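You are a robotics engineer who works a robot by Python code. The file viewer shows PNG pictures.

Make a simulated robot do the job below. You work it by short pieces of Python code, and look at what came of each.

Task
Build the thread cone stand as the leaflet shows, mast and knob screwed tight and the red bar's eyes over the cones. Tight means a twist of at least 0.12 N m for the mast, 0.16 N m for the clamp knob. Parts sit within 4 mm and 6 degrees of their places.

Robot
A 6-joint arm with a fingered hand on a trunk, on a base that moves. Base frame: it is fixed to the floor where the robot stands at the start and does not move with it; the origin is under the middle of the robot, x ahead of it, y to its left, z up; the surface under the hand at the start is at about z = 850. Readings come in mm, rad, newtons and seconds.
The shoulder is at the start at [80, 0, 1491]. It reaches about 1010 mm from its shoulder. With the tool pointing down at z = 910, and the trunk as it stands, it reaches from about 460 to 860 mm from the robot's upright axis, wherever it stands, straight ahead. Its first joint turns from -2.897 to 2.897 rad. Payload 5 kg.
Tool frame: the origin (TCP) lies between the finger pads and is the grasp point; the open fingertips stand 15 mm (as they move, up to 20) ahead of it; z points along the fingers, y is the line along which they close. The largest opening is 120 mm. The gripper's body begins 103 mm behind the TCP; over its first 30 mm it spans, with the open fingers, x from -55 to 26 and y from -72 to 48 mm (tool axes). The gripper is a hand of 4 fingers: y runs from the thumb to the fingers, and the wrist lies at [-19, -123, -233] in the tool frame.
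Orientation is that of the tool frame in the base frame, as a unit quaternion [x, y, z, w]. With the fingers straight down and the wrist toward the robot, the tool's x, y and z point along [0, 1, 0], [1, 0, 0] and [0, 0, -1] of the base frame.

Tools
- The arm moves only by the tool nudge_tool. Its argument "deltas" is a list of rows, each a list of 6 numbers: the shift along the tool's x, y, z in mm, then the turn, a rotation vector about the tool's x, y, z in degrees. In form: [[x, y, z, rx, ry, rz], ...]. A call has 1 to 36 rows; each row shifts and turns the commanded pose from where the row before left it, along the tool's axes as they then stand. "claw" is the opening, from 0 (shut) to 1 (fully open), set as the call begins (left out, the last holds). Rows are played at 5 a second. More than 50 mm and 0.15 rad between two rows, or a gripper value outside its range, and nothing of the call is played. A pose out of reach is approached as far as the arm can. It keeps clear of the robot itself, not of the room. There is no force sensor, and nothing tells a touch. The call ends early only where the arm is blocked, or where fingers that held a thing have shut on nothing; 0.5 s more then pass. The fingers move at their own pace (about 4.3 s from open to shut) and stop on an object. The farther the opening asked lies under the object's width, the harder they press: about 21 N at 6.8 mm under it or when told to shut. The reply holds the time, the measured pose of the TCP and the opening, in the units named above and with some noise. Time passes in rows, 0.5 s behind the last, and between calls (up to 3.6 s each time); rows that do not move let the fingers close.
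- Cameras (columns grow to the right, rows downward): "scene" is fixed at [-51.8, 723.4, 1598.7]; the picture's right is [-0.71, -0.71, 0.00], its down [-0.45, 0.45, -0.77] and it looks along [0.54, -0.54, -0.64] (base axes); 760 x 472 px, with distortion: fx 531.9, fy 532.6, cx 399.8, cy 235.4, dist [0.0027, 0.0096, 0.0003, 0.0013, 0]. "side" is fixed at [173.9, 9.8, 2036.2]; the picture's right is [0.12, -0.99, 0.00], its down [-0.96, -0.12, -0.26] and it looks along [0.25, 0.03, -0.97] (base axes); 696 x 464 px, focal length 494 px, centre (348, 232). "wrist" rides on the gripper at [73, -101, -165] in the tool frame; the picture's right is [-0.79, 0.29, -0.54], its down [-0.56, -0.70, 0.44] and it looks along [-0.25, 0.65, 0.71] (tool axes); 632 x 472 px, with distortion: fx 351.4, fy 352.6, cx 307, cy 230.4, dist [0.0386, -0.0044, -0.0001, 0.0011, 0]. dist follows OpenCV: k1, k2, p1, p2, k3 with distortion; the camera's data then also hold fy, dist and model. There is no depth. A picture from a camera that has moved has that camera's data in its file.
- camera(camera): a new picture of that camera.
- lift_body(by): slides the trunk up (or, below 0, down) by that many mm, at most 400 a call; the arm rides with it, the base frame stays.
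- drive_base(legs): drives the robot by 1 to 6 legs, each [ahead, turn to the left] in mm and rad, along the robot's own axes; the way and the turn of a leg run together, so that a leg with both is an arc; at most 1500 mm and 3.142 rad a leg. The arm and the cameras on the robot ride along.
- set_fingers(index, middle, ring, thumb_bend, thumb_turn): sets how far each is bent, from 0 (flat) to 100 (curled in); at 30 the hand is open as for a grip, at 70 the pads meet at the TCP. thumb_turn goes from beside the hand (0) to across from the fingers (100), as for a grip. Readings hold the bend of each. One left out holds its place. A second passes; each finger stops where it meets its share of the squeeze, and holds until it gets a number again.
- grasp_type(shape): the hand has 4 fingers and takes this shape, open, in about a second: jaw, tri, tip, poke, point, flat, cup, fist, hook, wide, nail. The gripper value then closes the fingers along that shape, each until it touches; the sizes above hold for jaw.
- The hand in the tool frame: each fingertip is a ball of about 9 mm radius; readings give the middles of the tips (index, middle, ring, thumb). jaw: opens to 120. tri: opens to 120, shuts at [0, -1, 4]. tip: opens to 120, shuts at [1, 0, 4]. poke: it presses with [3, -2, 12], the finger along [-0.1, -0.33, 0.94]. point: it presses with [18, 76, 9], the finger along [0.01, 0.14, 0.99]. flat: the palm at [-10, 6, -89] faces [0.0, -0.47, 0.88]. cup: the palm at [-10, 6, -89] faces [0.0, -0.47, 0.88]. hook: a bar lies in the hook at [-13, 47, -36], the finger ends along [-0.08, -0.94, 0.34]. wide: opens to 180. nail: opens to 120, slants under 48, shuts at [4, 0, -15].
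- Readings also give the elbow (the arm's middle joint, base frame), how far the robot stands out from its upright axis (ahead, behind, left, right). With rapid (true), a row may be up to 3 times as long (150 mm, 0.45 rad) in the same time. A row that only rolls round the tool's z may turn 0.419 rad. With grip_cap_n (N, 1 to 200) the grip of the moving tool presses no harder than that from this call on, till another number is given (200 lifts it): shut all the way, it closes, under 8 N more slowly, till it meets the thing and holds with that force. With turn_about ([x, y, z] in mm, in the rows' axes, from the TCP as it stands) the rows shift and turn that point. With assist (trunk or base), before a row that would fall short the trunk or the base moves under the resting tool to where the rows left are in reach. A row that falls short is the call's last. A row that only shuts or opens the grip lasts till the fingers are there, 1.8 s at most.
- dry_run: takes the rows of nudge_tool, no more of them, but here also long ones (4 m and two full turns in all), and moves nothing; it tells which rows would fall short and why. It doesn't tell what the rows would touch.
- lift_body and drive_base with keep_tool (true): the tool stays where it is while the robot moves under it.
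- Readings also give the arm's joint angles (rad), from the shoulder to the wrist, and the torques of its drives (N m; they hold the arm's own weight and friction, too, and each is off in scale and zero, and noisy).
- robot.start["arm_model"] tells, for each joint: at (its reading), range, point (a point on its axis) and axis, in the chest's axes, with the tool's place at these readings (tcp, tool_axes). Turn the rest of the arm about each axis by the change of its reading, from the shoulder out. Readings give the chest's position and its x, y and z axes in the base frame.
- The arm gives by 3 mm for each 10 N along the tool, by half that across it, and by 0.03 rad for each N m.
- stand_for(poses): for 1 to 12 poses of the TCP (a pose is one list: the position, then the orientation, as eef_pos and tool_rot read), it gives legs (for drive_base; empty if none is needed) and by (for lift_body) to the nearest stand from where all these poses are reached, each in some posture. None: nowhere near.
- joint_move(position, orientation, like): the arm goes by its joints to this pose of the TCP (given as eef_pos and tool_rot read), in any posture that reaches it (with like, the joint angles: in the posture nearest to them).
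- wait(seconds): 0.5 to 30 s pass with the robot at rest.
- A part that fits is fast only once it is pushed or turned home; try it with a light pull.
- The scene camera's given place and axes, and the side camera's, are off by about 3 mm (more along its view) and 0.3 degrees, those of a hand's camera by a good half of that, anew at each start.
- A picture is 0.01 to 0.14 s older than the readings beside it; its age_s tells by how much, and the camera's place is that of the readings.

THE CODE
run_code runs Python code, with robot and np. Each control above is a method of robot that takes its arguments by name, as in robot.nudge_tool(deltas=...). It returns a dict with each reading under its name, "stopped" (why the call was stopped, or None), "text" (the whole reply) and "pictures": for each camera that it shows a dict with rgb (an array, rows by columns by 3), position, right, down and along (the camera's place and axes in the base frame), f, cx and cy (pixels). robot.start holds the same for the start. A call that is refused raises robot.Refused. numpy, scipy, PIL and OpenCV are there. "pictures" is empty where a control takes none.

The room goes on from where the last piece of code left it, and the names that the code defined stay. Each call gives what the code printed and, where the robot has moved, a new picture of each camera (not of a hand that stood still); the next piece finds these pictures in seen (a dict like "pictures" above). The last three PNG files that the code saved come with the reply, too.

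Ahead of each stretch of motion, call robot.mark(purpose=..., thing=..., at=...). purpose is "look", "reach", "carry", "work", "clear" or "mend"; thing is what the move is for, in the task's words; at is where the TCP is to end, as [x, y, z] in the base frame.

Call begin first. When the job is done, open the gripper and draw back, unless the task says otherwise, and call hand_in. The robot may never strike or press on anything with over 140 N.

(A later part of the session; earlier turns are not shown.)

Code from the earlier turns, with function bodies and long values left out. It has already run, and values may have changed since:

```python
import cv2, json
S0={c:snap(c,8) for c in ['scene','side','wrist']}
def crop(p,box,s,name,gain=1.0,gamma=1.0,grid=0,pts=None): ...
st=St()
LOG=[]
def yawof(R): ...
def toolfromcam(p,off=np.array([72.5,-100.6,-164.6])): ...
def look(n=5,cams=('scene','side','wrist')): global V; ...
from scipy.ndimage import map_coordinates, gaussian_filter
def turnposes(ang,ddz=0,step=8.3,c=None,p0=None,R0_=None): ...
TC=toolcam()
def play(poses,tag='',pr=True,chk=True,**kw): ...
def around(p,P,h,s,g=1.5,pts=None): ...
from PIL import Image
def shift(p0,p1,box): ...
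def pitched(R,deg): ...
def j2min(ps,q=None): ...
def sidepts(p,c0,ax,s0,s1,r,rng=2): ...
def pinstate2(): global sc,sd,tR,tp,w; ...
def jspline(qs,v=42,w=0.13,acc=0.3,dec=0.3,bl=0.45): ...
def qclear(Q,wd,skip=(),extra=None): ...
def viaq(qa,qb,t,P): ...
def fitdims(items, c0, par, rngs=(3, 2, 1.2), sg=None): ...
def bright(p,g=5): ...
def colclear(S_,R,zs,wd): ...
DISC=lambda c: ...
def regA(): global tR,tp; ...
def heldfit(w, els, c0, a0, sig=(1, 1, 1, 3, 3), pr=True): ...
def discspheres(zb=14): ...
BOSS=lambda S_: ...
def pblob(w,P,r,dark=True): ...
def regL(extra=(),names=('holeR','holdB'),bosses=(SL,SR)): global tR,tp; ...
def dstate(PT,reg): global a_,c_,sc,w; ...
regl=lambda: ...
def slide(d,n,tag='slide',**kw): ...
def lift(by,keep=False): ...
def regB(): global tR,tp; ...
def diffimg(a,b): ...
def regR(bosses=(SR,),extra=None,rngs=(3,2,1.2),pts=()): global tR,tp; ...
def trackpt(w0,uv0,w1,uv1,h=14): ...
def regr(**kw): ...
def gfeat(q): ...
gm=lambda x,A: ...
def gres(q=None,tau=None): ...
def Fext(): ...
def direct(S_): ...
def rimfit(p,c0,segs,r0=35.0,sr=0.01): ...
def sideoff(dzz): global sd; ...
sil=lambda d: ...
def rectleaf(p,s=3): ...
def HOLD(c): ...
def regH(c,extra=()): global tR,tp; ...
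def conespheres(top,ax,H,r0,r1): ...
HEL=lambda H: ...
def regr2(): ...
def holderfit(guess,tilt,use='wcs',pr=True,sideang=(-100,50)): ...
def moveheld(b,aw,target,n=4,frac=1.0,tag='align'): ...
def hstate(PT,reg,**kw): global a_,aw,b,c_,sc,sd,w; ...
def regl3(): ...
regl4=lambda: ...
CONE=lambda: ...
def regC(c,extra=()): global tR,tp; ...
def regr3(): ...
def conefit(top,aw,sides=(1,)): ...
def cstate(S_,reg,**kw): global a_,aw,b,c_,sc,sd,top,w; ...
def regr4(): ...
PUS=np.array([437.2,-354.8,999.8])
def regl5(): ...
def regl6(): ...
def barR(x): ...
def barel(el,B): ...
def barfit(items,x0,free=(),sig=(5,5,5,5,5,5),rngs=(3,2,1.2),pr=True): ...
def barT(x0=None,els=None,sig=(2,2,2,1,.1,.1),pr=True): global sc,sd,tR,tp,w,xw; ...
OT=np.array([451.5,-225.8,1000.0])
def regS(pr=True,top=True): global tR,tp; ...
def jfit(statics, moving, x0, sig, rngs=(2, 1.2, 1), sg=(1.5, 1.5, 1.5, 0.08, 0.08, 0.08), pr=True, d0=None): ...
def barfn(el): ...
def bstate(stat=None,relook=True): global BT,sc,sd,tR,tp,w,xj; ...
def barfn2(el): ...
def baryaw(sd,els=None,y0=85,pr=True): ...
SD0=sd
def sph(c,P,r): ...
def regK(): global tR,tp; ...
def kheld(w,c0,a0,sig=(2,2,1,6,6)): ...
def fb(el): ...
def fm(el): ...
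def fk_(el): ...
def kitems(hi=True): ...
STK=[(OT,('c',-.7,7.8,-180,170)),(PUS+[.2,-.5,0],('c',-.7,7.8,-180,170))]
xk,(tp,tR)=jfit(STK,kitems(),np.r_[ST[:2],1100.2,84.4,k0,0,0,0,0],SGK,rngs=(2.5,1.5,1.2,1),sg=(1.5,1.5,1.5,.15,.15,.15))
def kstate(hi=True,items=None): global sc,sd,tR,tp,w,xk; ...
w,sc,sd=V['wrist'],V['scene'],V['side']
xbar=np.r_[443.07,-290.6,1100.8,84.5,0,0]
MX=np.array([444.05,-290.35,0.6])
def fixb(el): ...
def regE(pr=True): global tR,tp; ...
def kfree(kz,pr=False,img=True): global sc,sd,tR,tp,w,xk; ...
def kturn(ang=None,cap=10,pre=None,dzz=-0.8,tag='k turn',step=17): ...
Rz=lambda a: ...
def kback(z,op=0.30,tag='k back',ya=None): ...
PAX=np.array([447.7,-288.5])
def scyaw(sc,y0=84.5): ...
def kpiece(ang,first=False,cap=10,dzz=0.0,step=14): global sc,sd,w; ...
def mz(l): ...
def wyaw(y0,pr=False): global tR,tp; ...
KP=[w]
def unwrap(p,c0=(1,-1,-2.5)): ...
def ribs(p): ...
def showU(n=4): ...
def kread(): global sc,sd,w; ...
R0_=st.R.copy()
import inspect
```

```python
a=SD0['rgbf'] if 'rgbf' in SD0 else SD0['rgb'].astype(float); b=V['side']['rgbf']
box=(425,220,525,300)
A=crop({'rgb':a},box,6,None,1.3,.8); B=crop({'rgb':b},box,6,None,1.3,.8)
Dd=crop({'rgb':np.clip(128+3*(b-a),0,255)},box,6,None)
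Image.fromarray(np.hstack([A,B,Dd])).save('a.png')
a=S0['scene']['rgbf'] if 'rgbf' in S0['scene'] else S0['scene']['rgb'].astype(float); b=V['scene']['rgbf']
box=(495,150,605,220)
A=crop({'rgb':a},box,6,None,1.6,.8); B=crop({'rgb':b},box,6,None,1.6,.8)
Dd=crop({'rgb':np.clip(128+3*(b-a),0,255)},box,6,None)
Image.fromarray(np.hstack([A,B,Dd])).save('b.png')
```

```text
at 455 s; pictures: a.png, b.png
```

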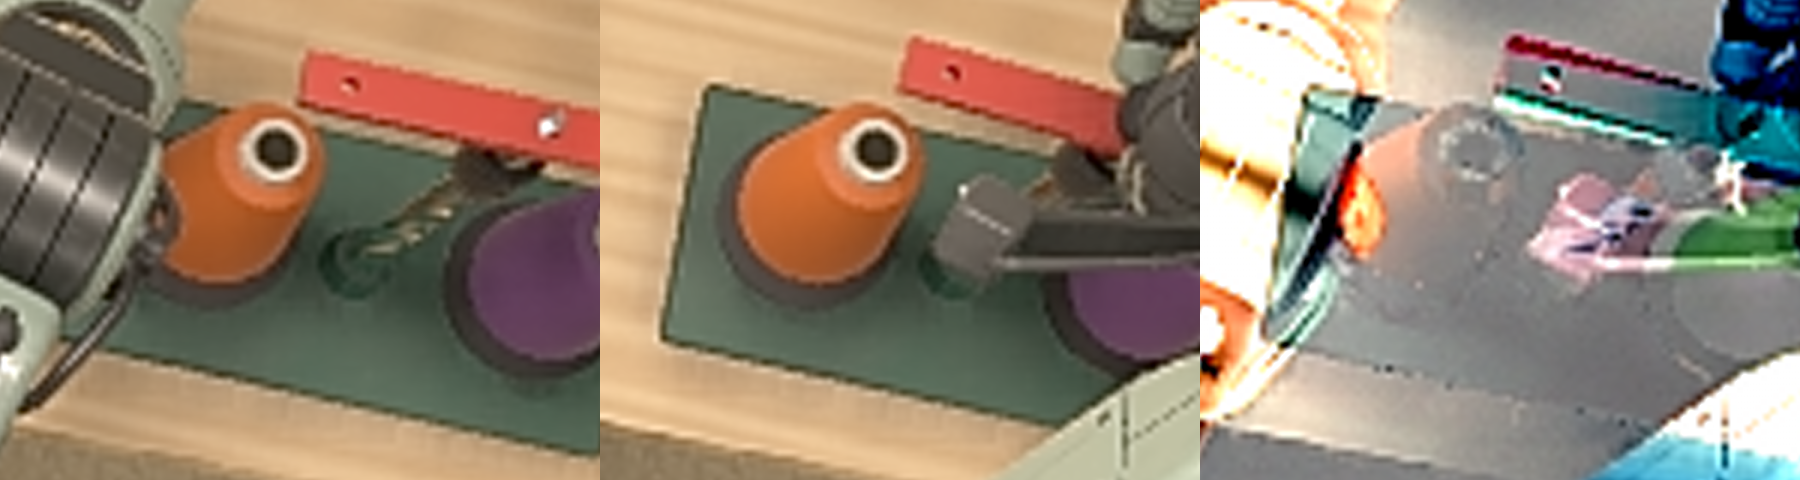

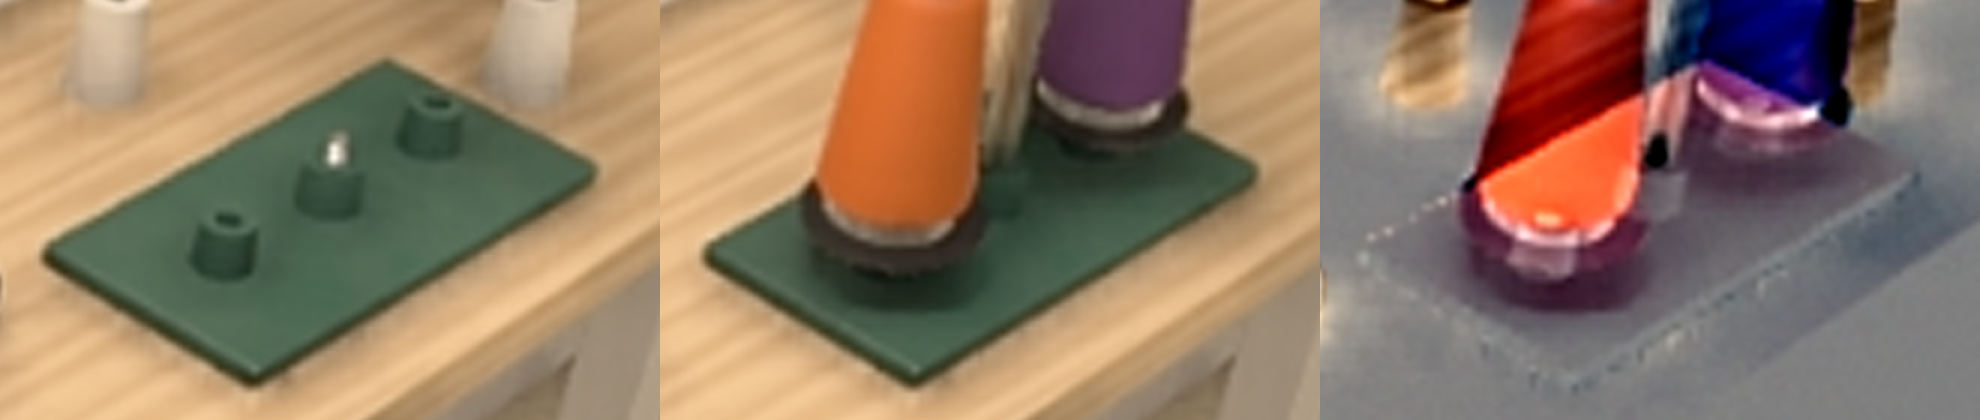

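```python
print(len(KP)); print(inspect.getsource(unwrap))
def unw_sleeve(p,c=MX[:2],r=11.7,z0=1036,z1=1060):
    t=np.radians(np.arange(100,250,.5)); z=np.arange(z1,z0,-.25)
    T,Z=np.meshgrid(t,z); P=np.c_[c[0]+r*np.cos(T.ravel()),c[1]+r*np.sin(T.ravel()),Z.ravel()]
    uv=p['cam'].proj(P).astype(np.float32); g=p['rgbf'].mean(2).astype(np.float32)
    I=cv2.remap(g,uv[:,0].reshape(T.shape),uv[:,1].reshape(T.shape),cv2.INTER_CUBIC)
    return I
ims=[]
for p in KP[-7:]:
    I=unw_sleeve(p); Ib=cv2.GaussianBlur(I,(0,0),14); ims.append(np.pad(np.clip(128+(I/Ib-1)*900,0,255),((0,4),(0,0))))
    print(round(yawof(p['cmd'][1]),1),'tool' in p)
Image.fromarray(cv2.resize(np.vstack(ims).astype(np.uint8),None,fx=3,fy=1.5,interpolation=cv2.INTER_CUBIC)).save('a.png')
Image.fromarray(np.hstack([around(p,np.r_[MX[:2],1050],28,8,2.5) for p in (KP[-7],KP[-4],KP[-2],KP[-1])])).save('b.png')
```

```text
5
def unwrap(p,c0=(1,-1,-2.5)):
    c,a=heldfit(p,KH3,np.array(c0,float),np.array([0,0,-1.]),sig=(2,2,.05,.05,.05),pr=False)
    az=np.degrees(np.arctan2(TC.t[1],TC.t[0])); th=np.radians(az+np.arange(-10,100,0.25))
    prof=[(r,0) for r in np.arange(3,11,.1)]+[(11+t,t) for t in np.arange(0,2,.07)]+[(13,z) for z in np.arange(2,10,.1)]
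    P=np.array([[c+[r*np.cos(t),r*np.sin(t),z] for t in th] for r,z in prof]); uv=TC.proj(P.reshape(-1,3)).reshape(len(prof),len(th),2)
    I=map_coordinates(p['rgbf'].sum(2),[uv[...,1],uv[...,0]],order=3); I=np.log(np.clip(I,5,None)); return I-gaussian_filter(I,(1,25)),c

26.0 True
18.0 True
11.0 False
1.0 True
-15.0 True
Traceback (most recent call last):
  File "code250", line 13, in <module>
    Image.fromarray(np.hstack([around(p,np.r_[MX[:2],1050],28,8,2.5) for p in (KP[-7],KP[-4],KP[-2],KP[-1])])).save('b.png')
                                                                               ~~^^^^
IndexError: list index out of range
at 455 s; pictures: a.png
```

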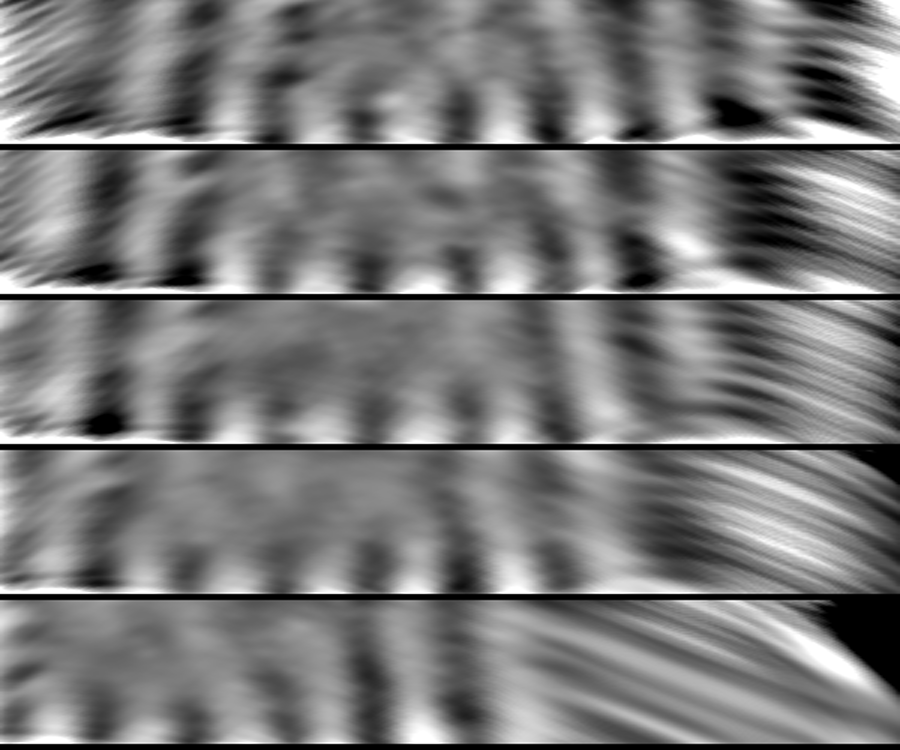

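```python
def sleeve_phase(p):
    I=unw_sleeve(p,z0=1036.5,z1=1042); Ib=cv2.GaussianBlur(I,(0,0),14); row=(I/Ib-1).mean(0); t=np.arange(100,250,.5)
    c=p['cam'].t if hasattr(p['cam'],'t') else None
    az=np.degrees(np.arctan2(c[1]-MX[1],c[0]-MX[0]))%360
    win=np.clip(np.cos(np.clip((t-az)/45,-1,1)*np.pi/2),0,1)**2
    z=((row-np.average(row,weights=win))*win*np.exp(2j*np.pi*t/15)).sum(); return round(float((np.degrees(np.angle(z))/360*15)%15),2),round(abs(z),2)
print([sleeve_phase(p) for p in KP])
robot.mark(purpose='mend',thing='clamp knob (ease it to realign the red bar)',at=[float(v) for v in st.p])
kpiece(-22,step=8); kread(); print('mast ribs',sleeve_phase(w))
```

```text
[(3.41, np.float64(3.64)), (4.04, np.float64(3.19)), (4.41, np.float64(2.75)), (4.01, np.float64(2.8)), (4.43, np.float64(2.69))]
tool by cam [ 445.3 -292.1 1116.6] err [-2.4 -3.6 -1.8] [-0.18 -0.19 -0.63]
yaw 7 F [ 0.8 -4.9  1.1] wrench [ 1.04 -2.    1.95 -0.94  0.4  -0.49] tips [[12.8, 15.2, 4.9], [-12.7, 12.1, 3.2], [3.8, -21.4, 4.6]] tau [ 2.4  -0.38  0.32] bar 81.80
tool by cam [ 445.3 -292.1 1116.6] err [-2.4 -3.6 -1.8] [-0.18 -0.19 -0.63]
bar yaw [81.86] tcp over bar 15.3 Mz [ 0.8  -4.93  1.06 -0.01]
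scene 81.8 ribs [10.62  2.54] hand yaw 6.57
mast ribs (3.83, np.float64(2.57))
at 456 s; pictures: scene, wrist, side, a.png, b.png
```

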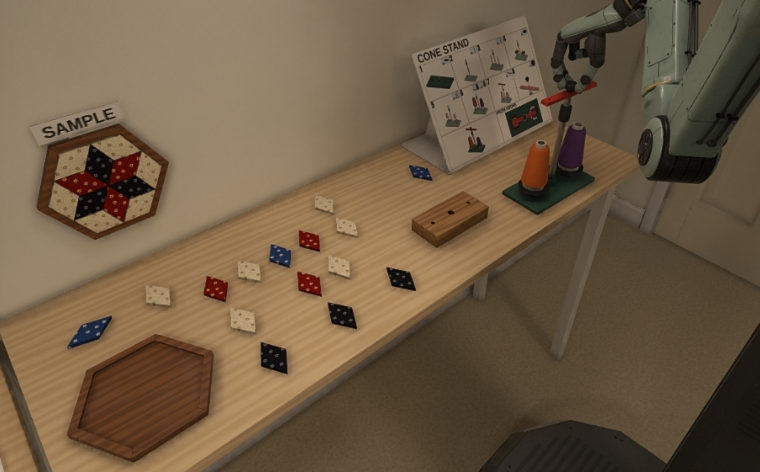

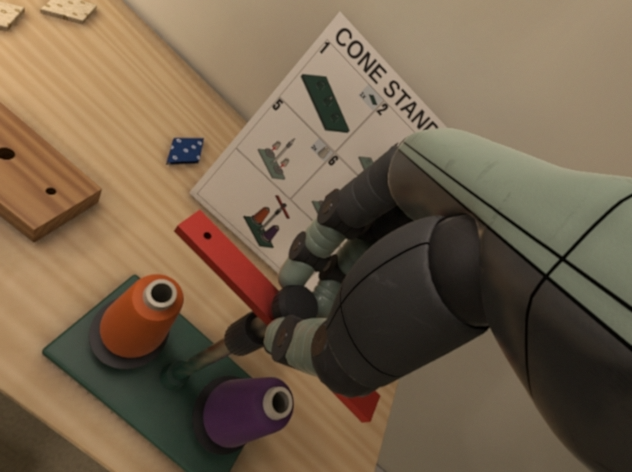

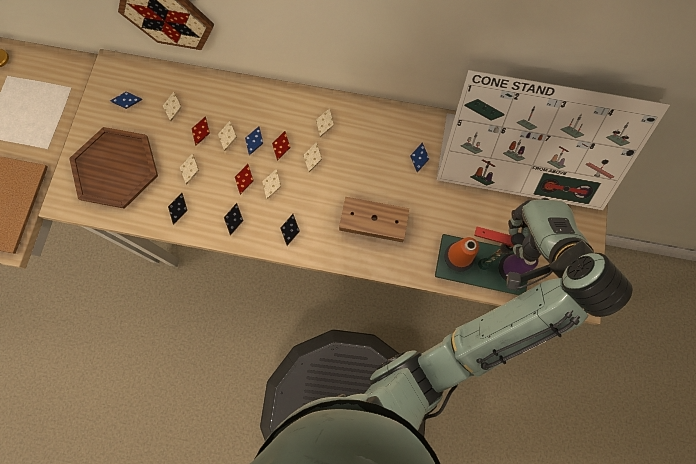

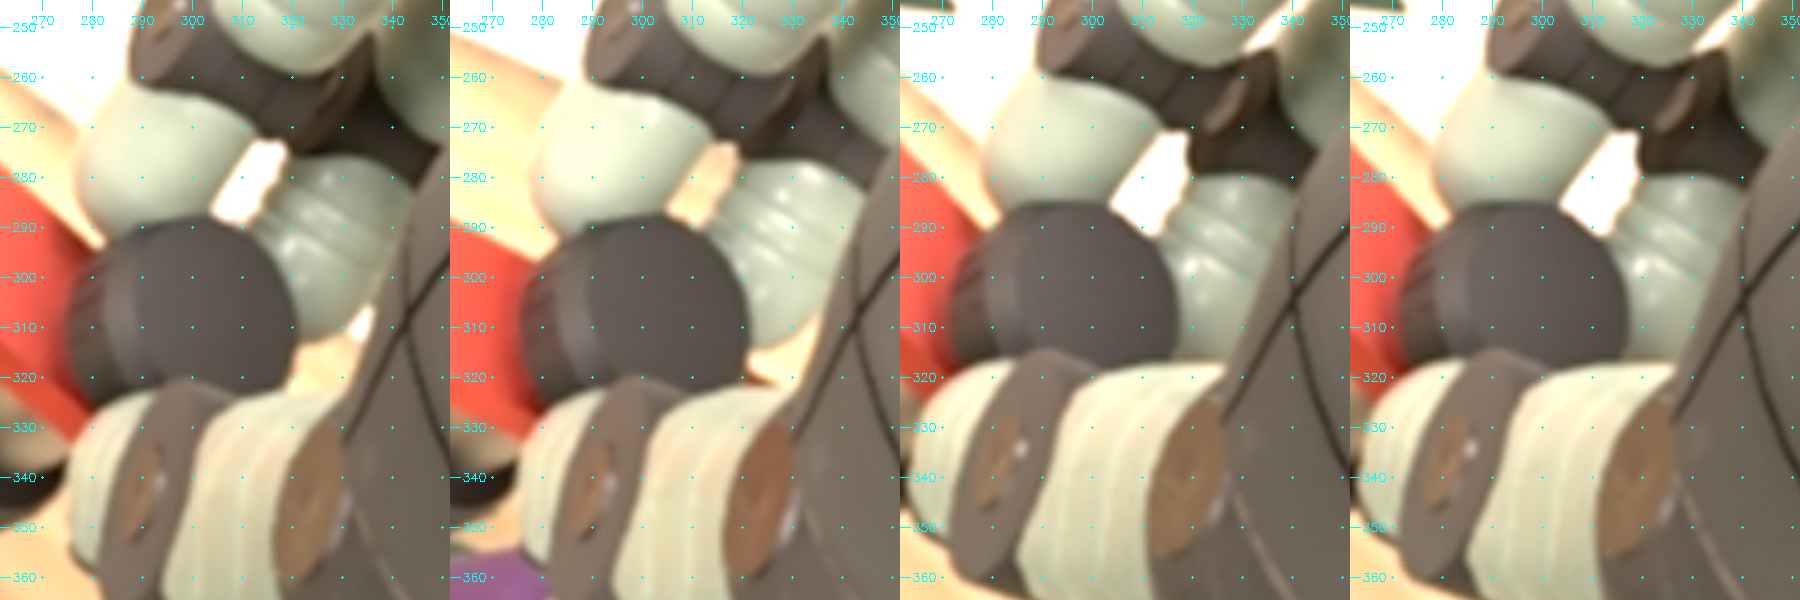

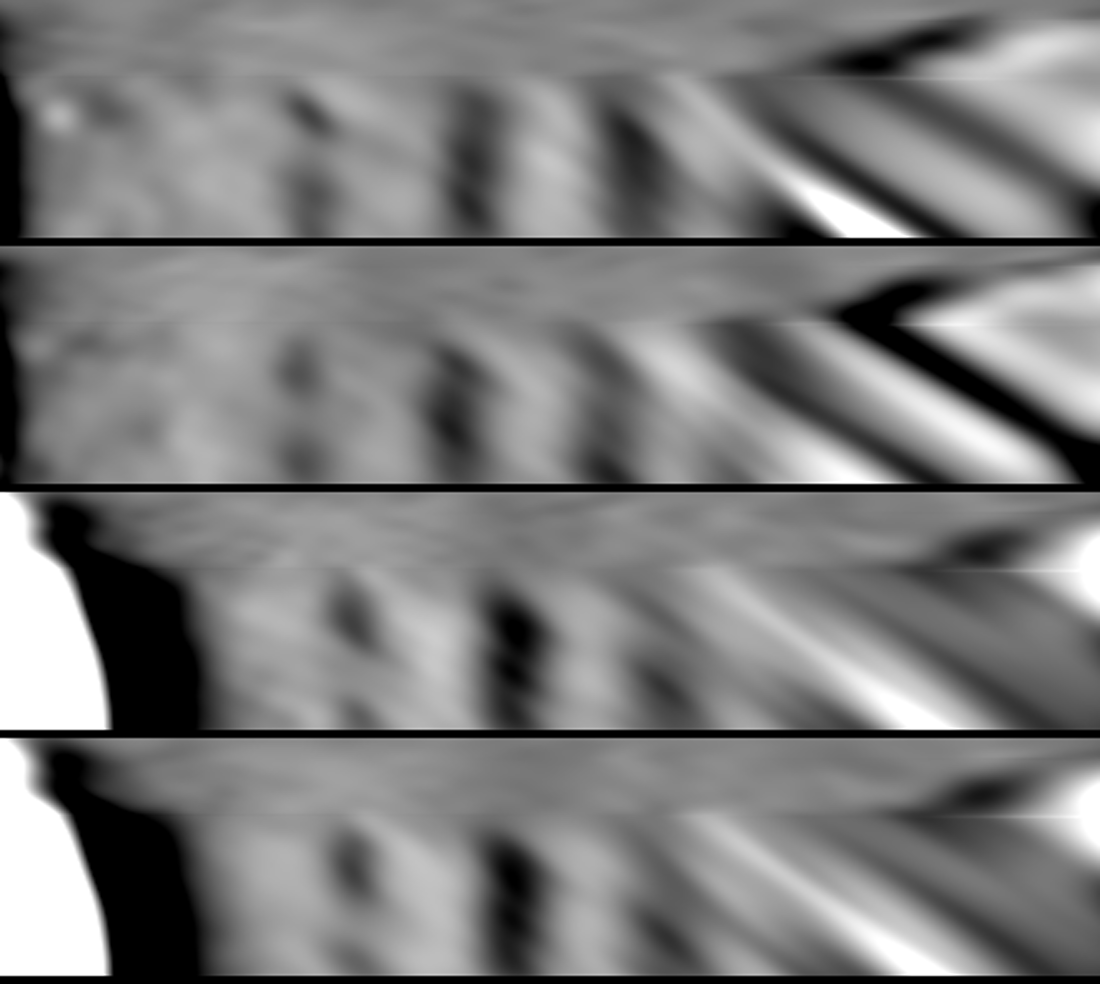

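```python
kpiece(-19,step=8); kread(); print('mast ribs',sleeve_phase(w))
```

```text
tool by cam [ 445.7 -293.5 1117.3] err [-2.  -5.  -1.1] [-0.   -0.07 -0.65]
yaw 26 F [ 1.8 -5.  -0.3] wrench [ 1.24 -1.59  0.7  -1.07  0.19 -0.57] tips [[12.8, 15.2, 4.9], [-12.4, 10.0, 3.2], [4.0, -20.8, 3.1]] tau [ 2.59 -0.75  0.26] bar 82.99
tool by cam [ 445.7 -293.5 1117.3] err [-2.  -5.  -1.1] [-0.   -0.07 -0.65]
bar yaw [82.84] tcp over bar 15.4 Mz [ 1.8  -4.79 -0.23 -0.12]
scene 82.99 ribs [1.95 2.48] hand yaw 25.64
mast ribs (3.26, np.float64(3.76))
at 457 s; pictures: scene, wrist, side, a.png, b.png
```

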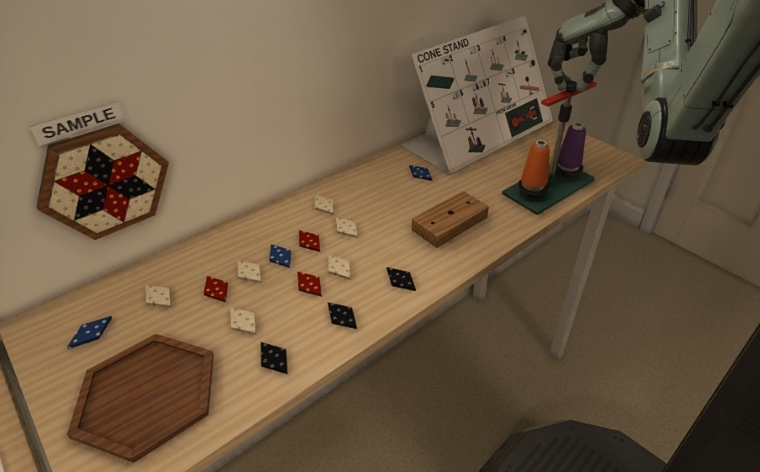

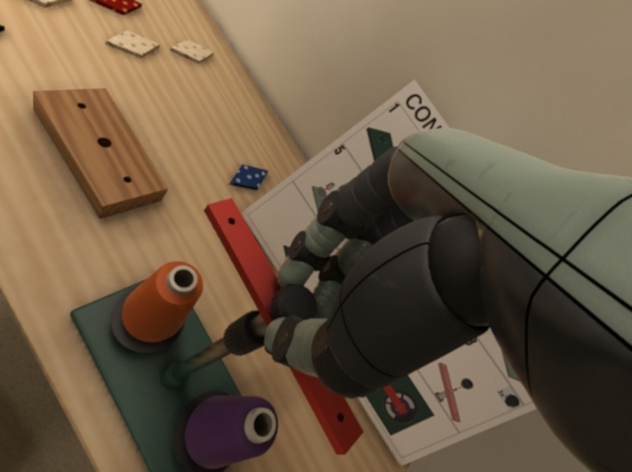

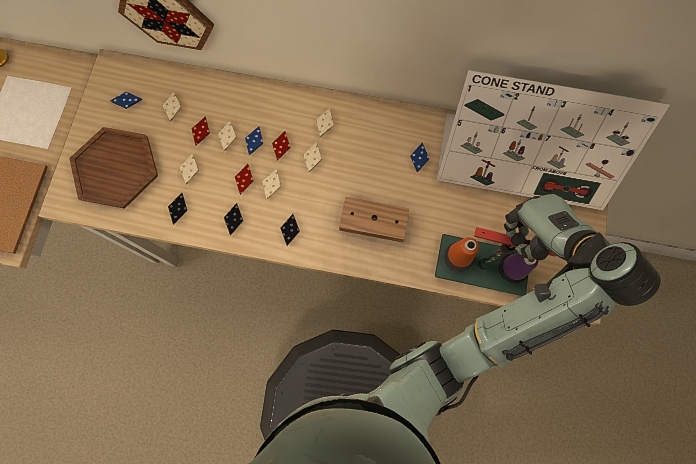

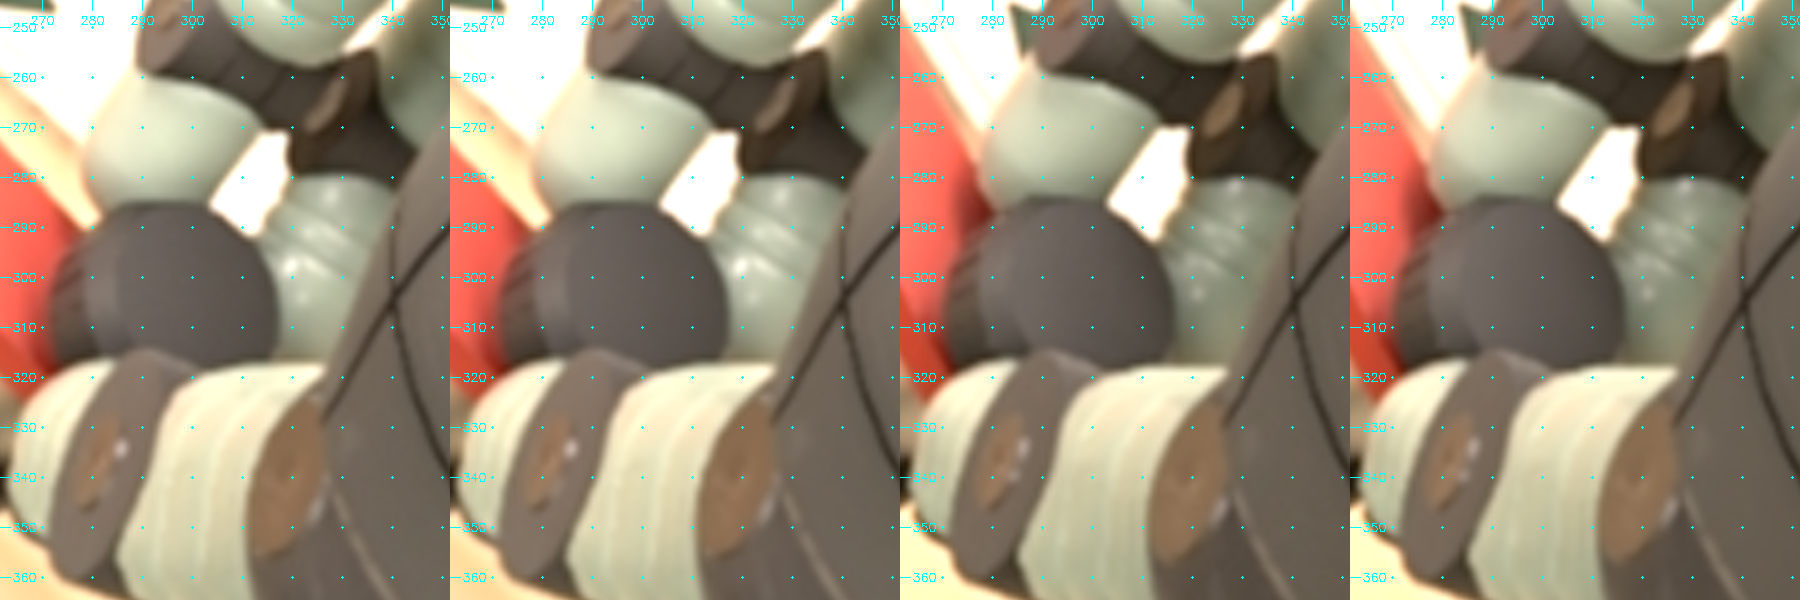

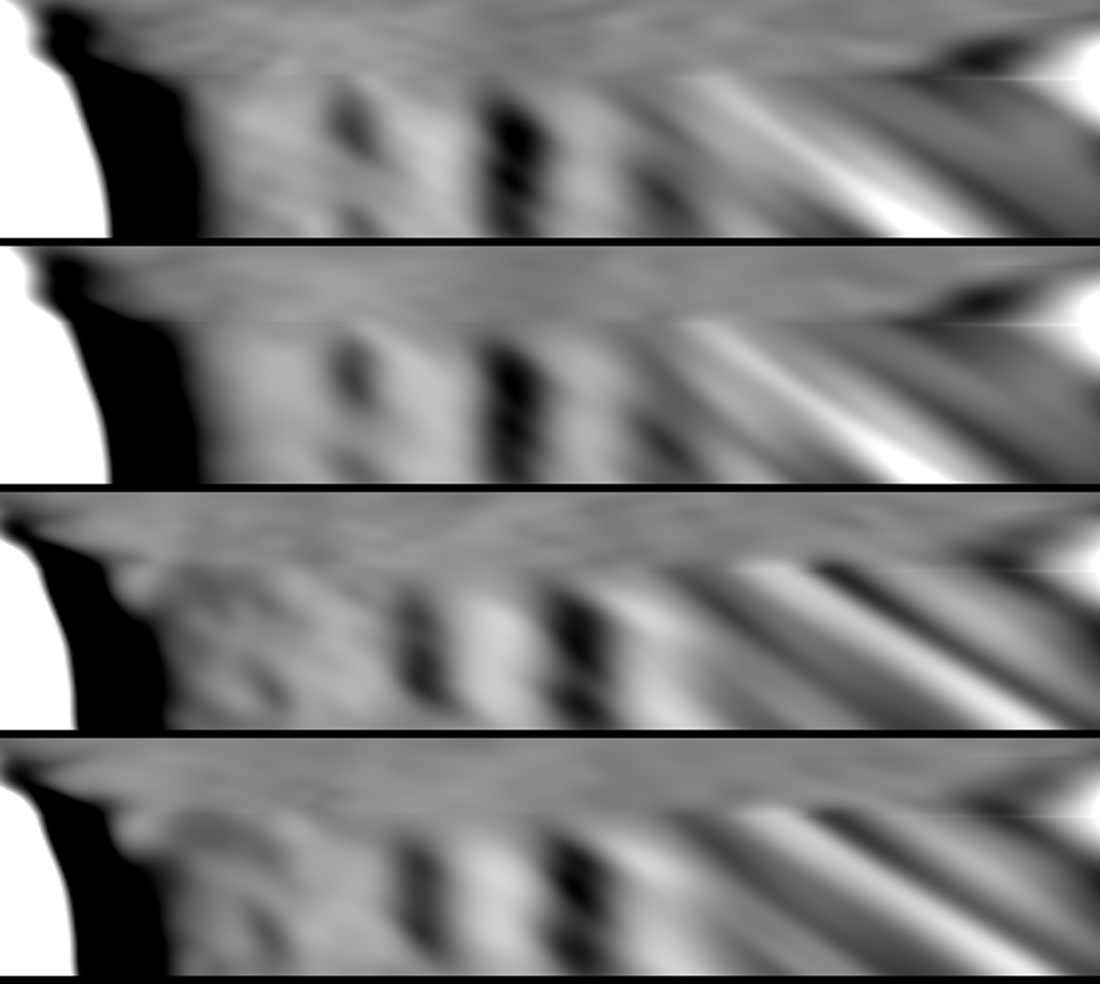

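```python
def unw_knob(p,c,r=13,z0=1109,z1=1116.5):
    t=np.radians(np.arange(60,240,.5)); z=np.arange(z1,z0,-.1)
    T,Z=np.meshgrid(t,z); P=np.c_[c[0]+r*np.cos(T.ravel()),c[1]+r*np.sin(T.ravel()),Z.ravel()]
    uv=p['cam'].proj(P).astype(np.float32); g=p['rgbf'].mean(2).astype(np.float32)
    return cv2.remap(g,uv[:,0].reshape(T.shape),uv[:,1].reshape(T.shape),cv2.INTER_CUBIC)
for i,p in enumerate(KP):
    rb=ribs(p); I,c=unwrap(p)
    tp_,tR_=p['tool'] if 'tool' in p else toolfromcam(p)
    y=yawof(tR_)
    print(i,'hand yaw %.2f'%y,'ribs %.2f'%rb[0],'amp %.1f'%rb[1],'knob angle mod15 %.1f'%((y-rb[0])%15),'centre tool',c.round(2),'centre base',(tp_+tR_@c).round(2))
for l in LOG[-8:]:
    print(l['tag'],l['r']['clock'],mz(l)[0],[l['r']['fingertips'][i] for i in (0,1,3)],l['r']['joint torques'][-3:])
```

```text
0 hand yaw 25.75 ribs 8.61 amp 2.0 knob angle mod15 2.1 centre tool [ 1.23 -1.09 -2.5 ] centre base [ 443.14 -290.46 1119.44]
1 hand yaw 18.03 ribs 3.68 amp 2.3 knob angle mod15 14.4 centre tool [ 0.33 -1.53 -2.5 ] centre base [ 443.57 -290.68 1119.17]
2 hand yaw 11.01 ribs 13.63 amp 2.0 knob angle mod15 12.4 centre tool [ 0.13 -1.48 -2.5 ] centre base [ 443.95 -290.63 1119.33]
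3 hand yaw 1.14 ribs 7.02 amp 1.9 knob angle mod15 9.1 centre tool [-0.24 -0.85 -2.5 ] centre base [ 443.63 -290.86 1118.59]
4 hand yaw -14.87 ribs 5.23 amp 1.9 knob angle mod15 9.9 centre tool [-0.57 -0.51 -2.5 ] centre base [ 443.88 -291.04 1118.1 ]
5 hand yaw 6.37 ribs 10.74 amp 2.6 knob angle mod15 10.6 centre tool [ 2.4  -0.64 -2.5 ] centre base [ 444.35 -289.78 1119.13]
6 hand yaw 6.57 ribs 10.62 amp 2.5 knob angle mod15 11.0 centre tool [ 2.4  -0.63 -2.5 ] centre base [ 443.6  -290.72 1118.63]
7 hand yaw 25.35 ribs 1.86 amp 2.4 knob angle mod15 8.5 centre tool [ 3.24 -0.51 -2.5 ] centre base [ 443.82 -290.83 1119.75]
8 hand yaw 25.64 ribs 1.95 amp 2.5 knob angle mod15 8.7 centre tool [ 3.22 -0.5  -2.5 ] centre base [ 443.83 -290.65 1118.67]
k piece 446.0 [ 1.2  -0.99 -2.19 -0.01] [[11.2, 14.8, 4.0], [-10.4, 15.7, 5.6], [-0.4, -20.5, 3.1]] [-1.48, 0.17, 0.03]
k back 450.1 [-0.67  0.54  1.25 -0.02] [[11.3, 26.2, 6.2], [-12.2, 27.2, 4.9], [-0.2, -28.7, 3.4]] [1.43, 0.48, 0.06]
k piece 452.6 [-0.36  0.34  1.23  0.13] [[11.4, 14.2, 4.5], [-10.9, 14.4, 5.6], [-1.4, -22.1, 3.5]] [1.08, 0.53, 0.19]
k piece 453.2 [ 0.54 -1.34 -2.63  0.12] [[11.9, 14.1, 3.8], [-10.9, 14.4, 5.6], [-1.9, -22.0, 3.2]] [1.74, 0.43, 0.32]
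k piece 454.4 [-0.53 -0.19  0.63  0.13] [[11.7, 13.2, 3.9], [-12.5, 13.2, 5.2], [-2.2, -21.0, 2.7]] [1.22, 0.77, 0.22]
k piece 455.4 [-0.96 -2.3   0.95  0.29] [[11.5, 12.5, 4.6], [-12.5, 13.2, 5.2], [-3.2, -20.6, 2.9]] [1.22, 0.62, 0.44]
k piece 456.4 [ 0.8  -4.93  1.06 -0.01] [[12.8, 15.2, 4.9], [-12.7, 12.1, 3.2], [3.8, -21.4, 4.6]] [2.4, -0.38, 0.32]
k piece 457.5 [ 1.8  -4.79 -0.23 -0.12] [[12.8, 15.2, 4.9], [-12.4, 10.0, 3.2], [4.0, -20.8, 3.1]] [2.59, -0.75, 0.26]
at 457 s; pictures: none, as the robot has not moved
```

```python
r=robot.camera(camera='wrist'); print([k for k in r], r['text'][:400])
r=robot.dry_run(deltas=[[0,0,0,0,0,0]]); print([k for k in r], r['text'][:300])
for i,l in enumerate(LOG):
    r=l['r']
    if r.get('shape')=='tri' and abs(r['fingertips'][3][0])>1.2:
        print(i,l['tag'],r['clock'],mz(l),[r['fingertips'][j] for j in (0,1,3)],r['joint torques'][-1])
```

```text
['stopped', 'text', 'taken', 'pictures'] taken
['stopped', 'text', 'every row is in reach', 'fingertips at the last pose, as now bent (base frame)', 'pictures'] every row is in reach
fingertips at the last pose, as now bent (base frame): [[454.0, -272.0, 1113.0], [460.0, -296.0, 1115.0], [455.0, -321.0, 1196.0], [425.0, -295.0, 1115.0]]
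20 s5 turn 52.1 (array([ 4.52,  1.33, -0.54, -0.19]), 0.046) [[10.7, 13.7, 4.7], [-10.7, 14.8, 3.9], [1.4, -19.1, 3.6]] -0.12
22 s6 turn 60.4 (array([ 4.58, -0.13, -1.22, -0.21]), 0.046) [[11.7, 14.8, 4.1], [-11.4, 16.2, 4.5], [1.4, -18.1, 2.5]] -0.17
34 piece 94.3 (array([ 2.73,  3.58, -1.02, -0.04]), 0.046) [[12.4, 13.6, 5.2], [-10.8, 17.1, 4.3], [-1.7, -18.6, 2.9]] -0.04
35 piece 95.4 (array([ 2.69,  3.61, -1.3 ,  0.17]), 0.046) [[12.4, 13.6, 5.2], [-11.9, 17.9, 3.8], [-3.3, -18.2, 3.4]] 0.14
36 piece 96.9 (array([ 5.39,  5.  , -2.52,  0.3 ]), 0.045) [[11.9, 13.1, 4.0], [-11.9, 17.9, 3.8], [-2.1, -16.6, 3.5]] 0.23
101 open 205.9 (array([-4.1 , -0.64,  2.16,  0.02]), 0.046) [[11.2, 27.1, 3.8], [-12.5, 22.5, 2.0], [-1.5, -30.2, 2.7]] 0.21
112 disc to pin2 236.8 (array([ 0.19, -0.06, -0.55, -0.04]), 0.045) [[11.1, 18.2, 5.3], [-11.9, 16.8, 4.6], [-1.9, -13.9, 3.8]] 0.1
197 k turn 371.0 (array([ 2.12,  1.24, -1.21,  0.05]), 0.045) [[11.8, 13.5, 3.5], [-11.6, 17.3, 4.4], [1.3, -19.9, 3.7]] 0.09
203 k turn 393.1 (array([-0.56, -2.31, -0.25, -0.  ]), 0.045) [[12.2, 15.9, 4.9], [-11.5, 15.3, 5.0], [1.3, -21.0, 3.4]] 0.05
205 k turn 400.5 (array([ 0.27, -0.26,  0.8 , -0.07]), 0.045) [[10.9, 13.9, 5.0], [-11.3, 16.0, 5.4], [2.1, -20.9, 2.6]] -0.01
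213 k turn 429.3 (array([-2.05, -1.09,  3.16,  0.06]), 0.045) [[11.8, 15.2, 4.7], [-10.7, 15.8, 5.5], [1.3, -20.4, 2.7]] 0.16
215 k turn 436.5 (array([ 0.98, -1.27,  0.33, -0.06]), 0.045) [[10.5, 14.7, 5.0], [-10.6, 15.2, 5.1], [-1.4, -20.6, 3.7]] -0.05
221 k piece 452.6 (array([-0.36,  0.34,  1.23,  0.13]), 0.043) [[11.4, 14.2, 4.5], [-10.9, 14.4, 5.6], [-1.4, -22.1, 3.5]] 0.19
222 k piece 453.2 (array([ 0.54, -1.34, -2.63,  0.12]), 0.043) [[11.9, 14.1, 3.8], [-10.9, 14.4, 5.6], [-1.9, -22.0, 3.2]] 0.32
223 k piece 454.4 (array([-0.53, -0.19,  0.63,  0.13]), 0.044) [[11.7, 13.2, 3.9], [-12.5, 13.2, 5.2], [-2.2, -21.0, 2.7]] 0.22
224 k piece 455.4 (array([-0.96, -2.3 ,  0.95,  0.29]), 0.044) [[11.5, 12.5, 4.6], [-12.5, 13.2, 5.2], [-3.2, -20.6, 2.9]] 0.44
225 k piece 456.4 (array([ 0.8 , -4.93,  1.06, -0.01]), 0.043) [[12.8, 15.2, 4.9], [-12.7, 12.1, 3.2], [3.8, -21.4, 4.6]] 0.32
226 k piece 457.5 (array([ 1.8 , -4.79, -0.23, -0.12]), 0.043) [[12.8, 15.2, 4.9], [-12.4, 10.0, 3.2], [4.0, -20.8, 3.1]] 0.26
at 457 s; pictures: scene, wrist, side
```

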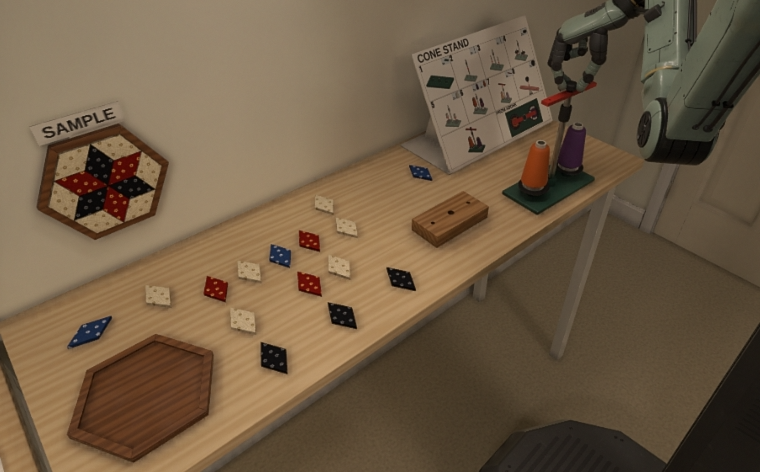

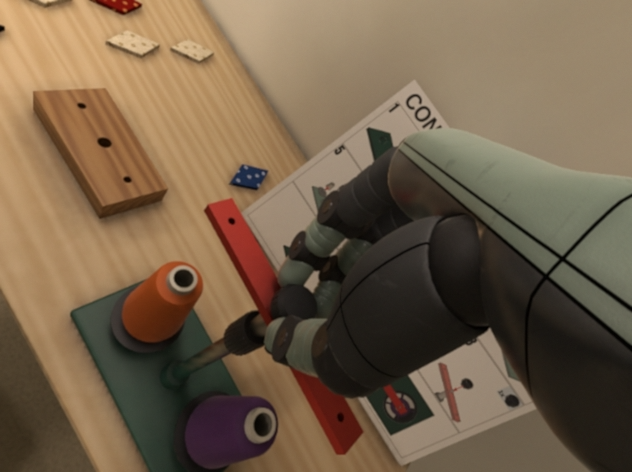

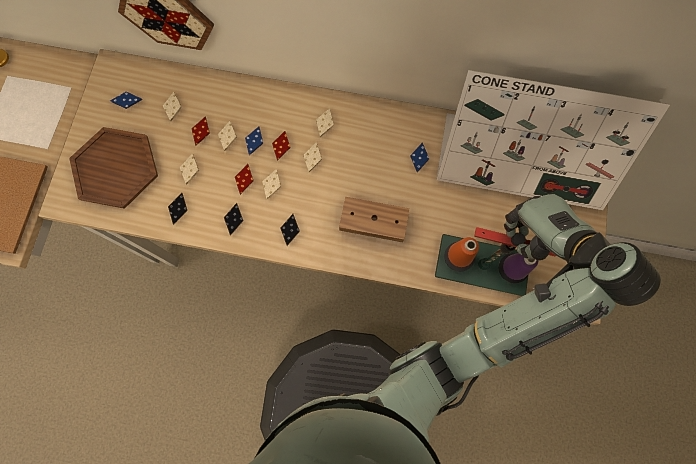

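```python
wsave=w
def wbar(p,y0,els,free=True):
    global w
    w=p
    f=lambda el:(lambda c,x,g=barfn(el):g(c,np.r_[x[0],x[1],xbar[2],x[2],0,0]))
    x,_=jfit([STK[0],(OT,('c',-100.4,29.1,-70,70)),(PUS+[.2,-.5,0],('c',-100.4,29.1,-70,50)),(MX,('c',1033,11.7,-60,60))],[(p,f(e)) for e in els],[xbar[0],xbar[1],y0],[.3 if free else .001,.3 if free else .001,10],rngs=(5,3,2,1.2,1),sg=(1.5,1.5,1.5,.15,.15,.15),pr=False)
    return x
E=[('h',1),('l',-1,0,35,74),('l',1,0,25,74),('l',1,1,25,74),('e',1,0)]
for i,p in enumerate(KP):
    y0=[84,84,83.5,83,81,82,82,83,83][i]
    s=str(i)+' '+str(wbar(p,y0,E,False).round(2))
    if i in (0,1,7,8): s+=' both ends '+str(wbar(p,y0,E+[('h',-1),('l',1,0,-74,-45),('l',1,1,-74,-45)]).round(2))
    print(s)
w=wsave
```

```text
0 [ 443.07 -290.6    83.36] both ends [ 442.59 -290.48   83.03]
1 [ 443.07 -290.6    82.86] both ends [ 442.57 -290.35   82.5 ]
2 [ 443.07 -290.6    82.43]
3 [ 443.07 -290.6    81.98]
4 [ 443.07 -290.6    81.17]
5 [ 443.07 -290.6    81.99]
6 [ 443.07 -290.6    81.99]
7 [ 443.07 -290.6    82.9 ] both ends [ 442.6  -290.28   82.57]
8 [ 443.07 -290.6    82.9 ] both ends [ 442.59 -290.29   82.57]
at 457 s; pictures: none, as the robot has not moved
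```

```python
def topview(p,n=160):
    I,c=unwrap(p); tp_,tR_=toolfromcam(p)
    g=np.linspace(-13,13,n); X,Y=np.meshgrid(g,g)
    # base-aligned: picture up = +x base, right = -y base
    Pb=np.stack([-Y,-X,0*X],-1).reshape(-1,3); Pt=c+Pb@tR_
    uv=TC.proj(Pt).reshape(n,n,2); I=map_coordinates(p['rgbf'].sum(2),[uv[...,1],uv[...,0]],order=3)
    m=(X**2+Y**2<9.5**2)&(I<np.median(I[(X**2+Y**2<8**2)])*1.2)
    m=cv2.erode(m.astype(np.uint8),np.ones((9,9),np.uint8))>0
    A=np.stack([X**i*Y**j for i in range(4) for j in range(4-i)],-1); co=np.linalg.lstsq(A[m],I[m],rcond=None)[0]
    return (I-A@co)*m,m
TV=[topview(p) for p in KP]
print([round(float(t[0][t[1]].std()),2) for t in TV])
im=np.vstack([np.hstack([np.clip(128+t[0]*50,0,255) for t in TV[:5]]),np.hstack([np.clip(128+t[0]*50,0,255) for t in TV[4:9]])]).astype(np.uint8)
Image.fromarray(cv2.resize(im,None,fx=2.2,fy=2.2,interpolation=cv2.INTER_CUBIC)).save('a.png')
```

```text
[0.58, 0.7, 0.52, 0.68, 0.48, 0.66, 0.51, 0.68, 0.51]
at 457 s; pictures: a.png
```

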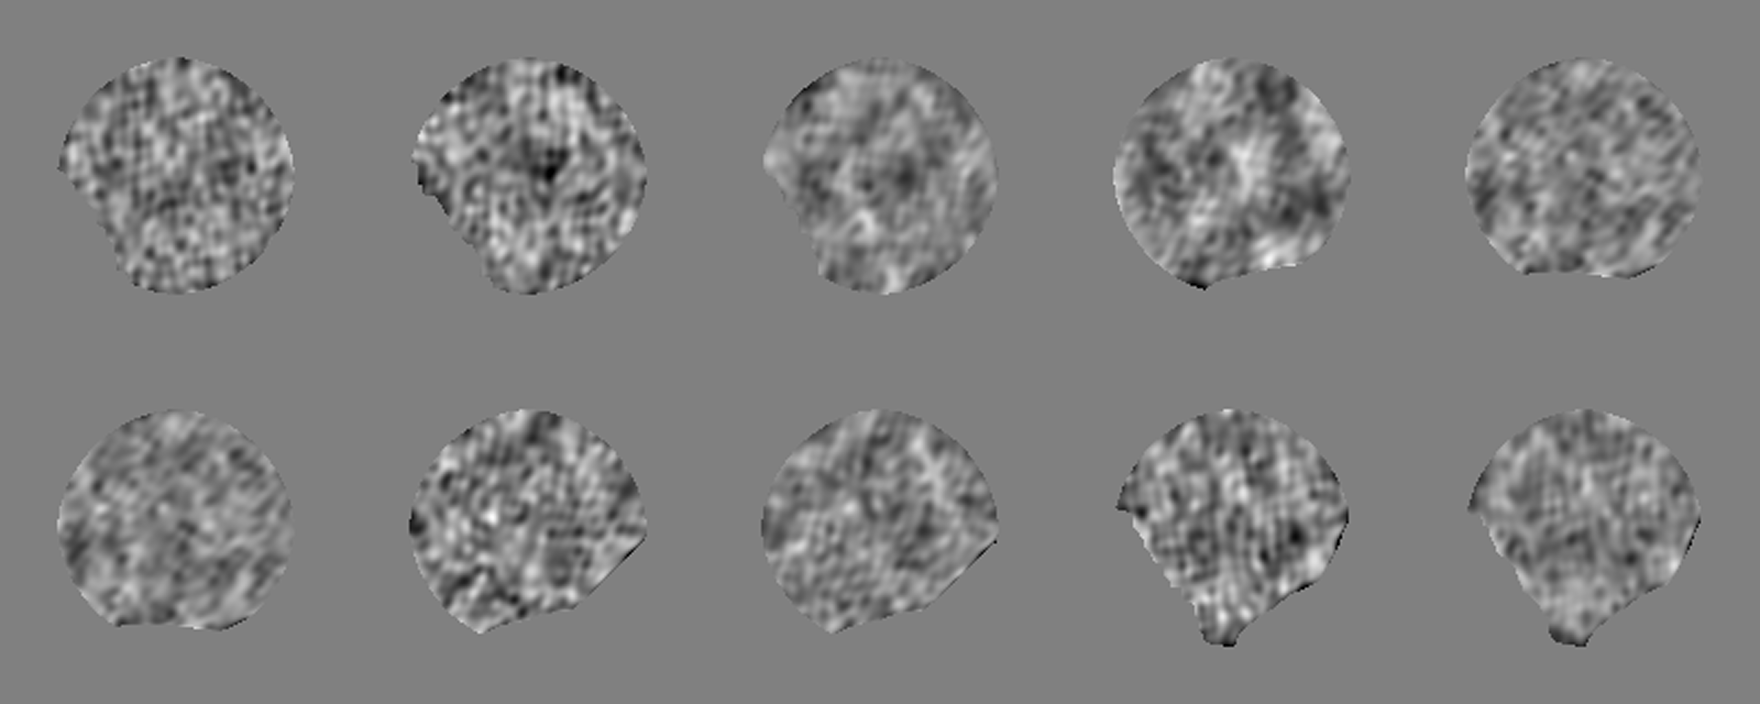

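```python
robot.mark(purpose='mend',thing='clamp knob (ease it to realign the red bar)',at=[float(PAX[0]),float(PAX[1]),1118.6])
ps=turnposes(-42,0.2,14,st.p*np.array([1,1,0]))
play([(st.p,st.R)]+ps,'k swing',pr=False,claw=0.27)
print(st.r['clock'],mz(LOG[-1]),st.r['fingertips'])
look(20); w,sc,sd=V['wrist'],V['scene'],V['side']; KP.append(w); xbar[3]=wyaw(xbar[3]); print('knob',(yawof(tR)-ribs(w)[0])%15,'mast',sleeve_phase(w))
kpiece(-42,first=True,cap=200,step=12); kread(); print('knob',(yawof(tR)-ribs(w)[0])%15,'mast ribs',sleeve_phase(w))
```

```text
459.9 (array([-0.72,  0.4 ,  1.01, -0.02]), 0.044) [[11.0, 25.6, 4.8], [-11.0, 26.6, 4.9], [-32.9, -8.2, -65.9], [0.2, -26.3, 3.2]]
tool by cam [ 443.2 -288.1 1117.9] err [-4.5  0.4 -0.7] [ 0.38  0.04 -0.69]
bar yaw [82.81] tcp over bar 15.6 Mz [-0.72  0.4   1.01 -0.02]
knob 11.247366527404424 mast (3.97, np.float64(2.65))
tool by cam [ 443.9 -290.7 1116.8] err [-3.8 -2.2 -1.8] [-0.    0.05 -0.57]
yaw 26 F [-1.8  0.1 -3. ] wrench [-2.    2.36 -2.23 -0.69  0.2  -0.39] tips [[11.5, 13.8, 4.8], [-11.6, 15.0, 3.4], [1.1, -18.9, 3.4]] tau [2.27 0.91 0.04] bar 83.00
tool by cam [ 443.9 -290.7 1116.8] err [-3.8 -2.2 -1.8] [-0.    0.05 -0.57]
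bar yaw [83.3] tcp over bar 15.2 Mz [-1.87  0.36 -2.89 -0.12]
scene 83.01 ribs [9.13 0.33] hand yaw 25.66
knob 1.5254511887777369 mast ribs (4.07, np.float64(4.03))
at 462 s; pictures: scene, wrist, side, a.png, b.png
```

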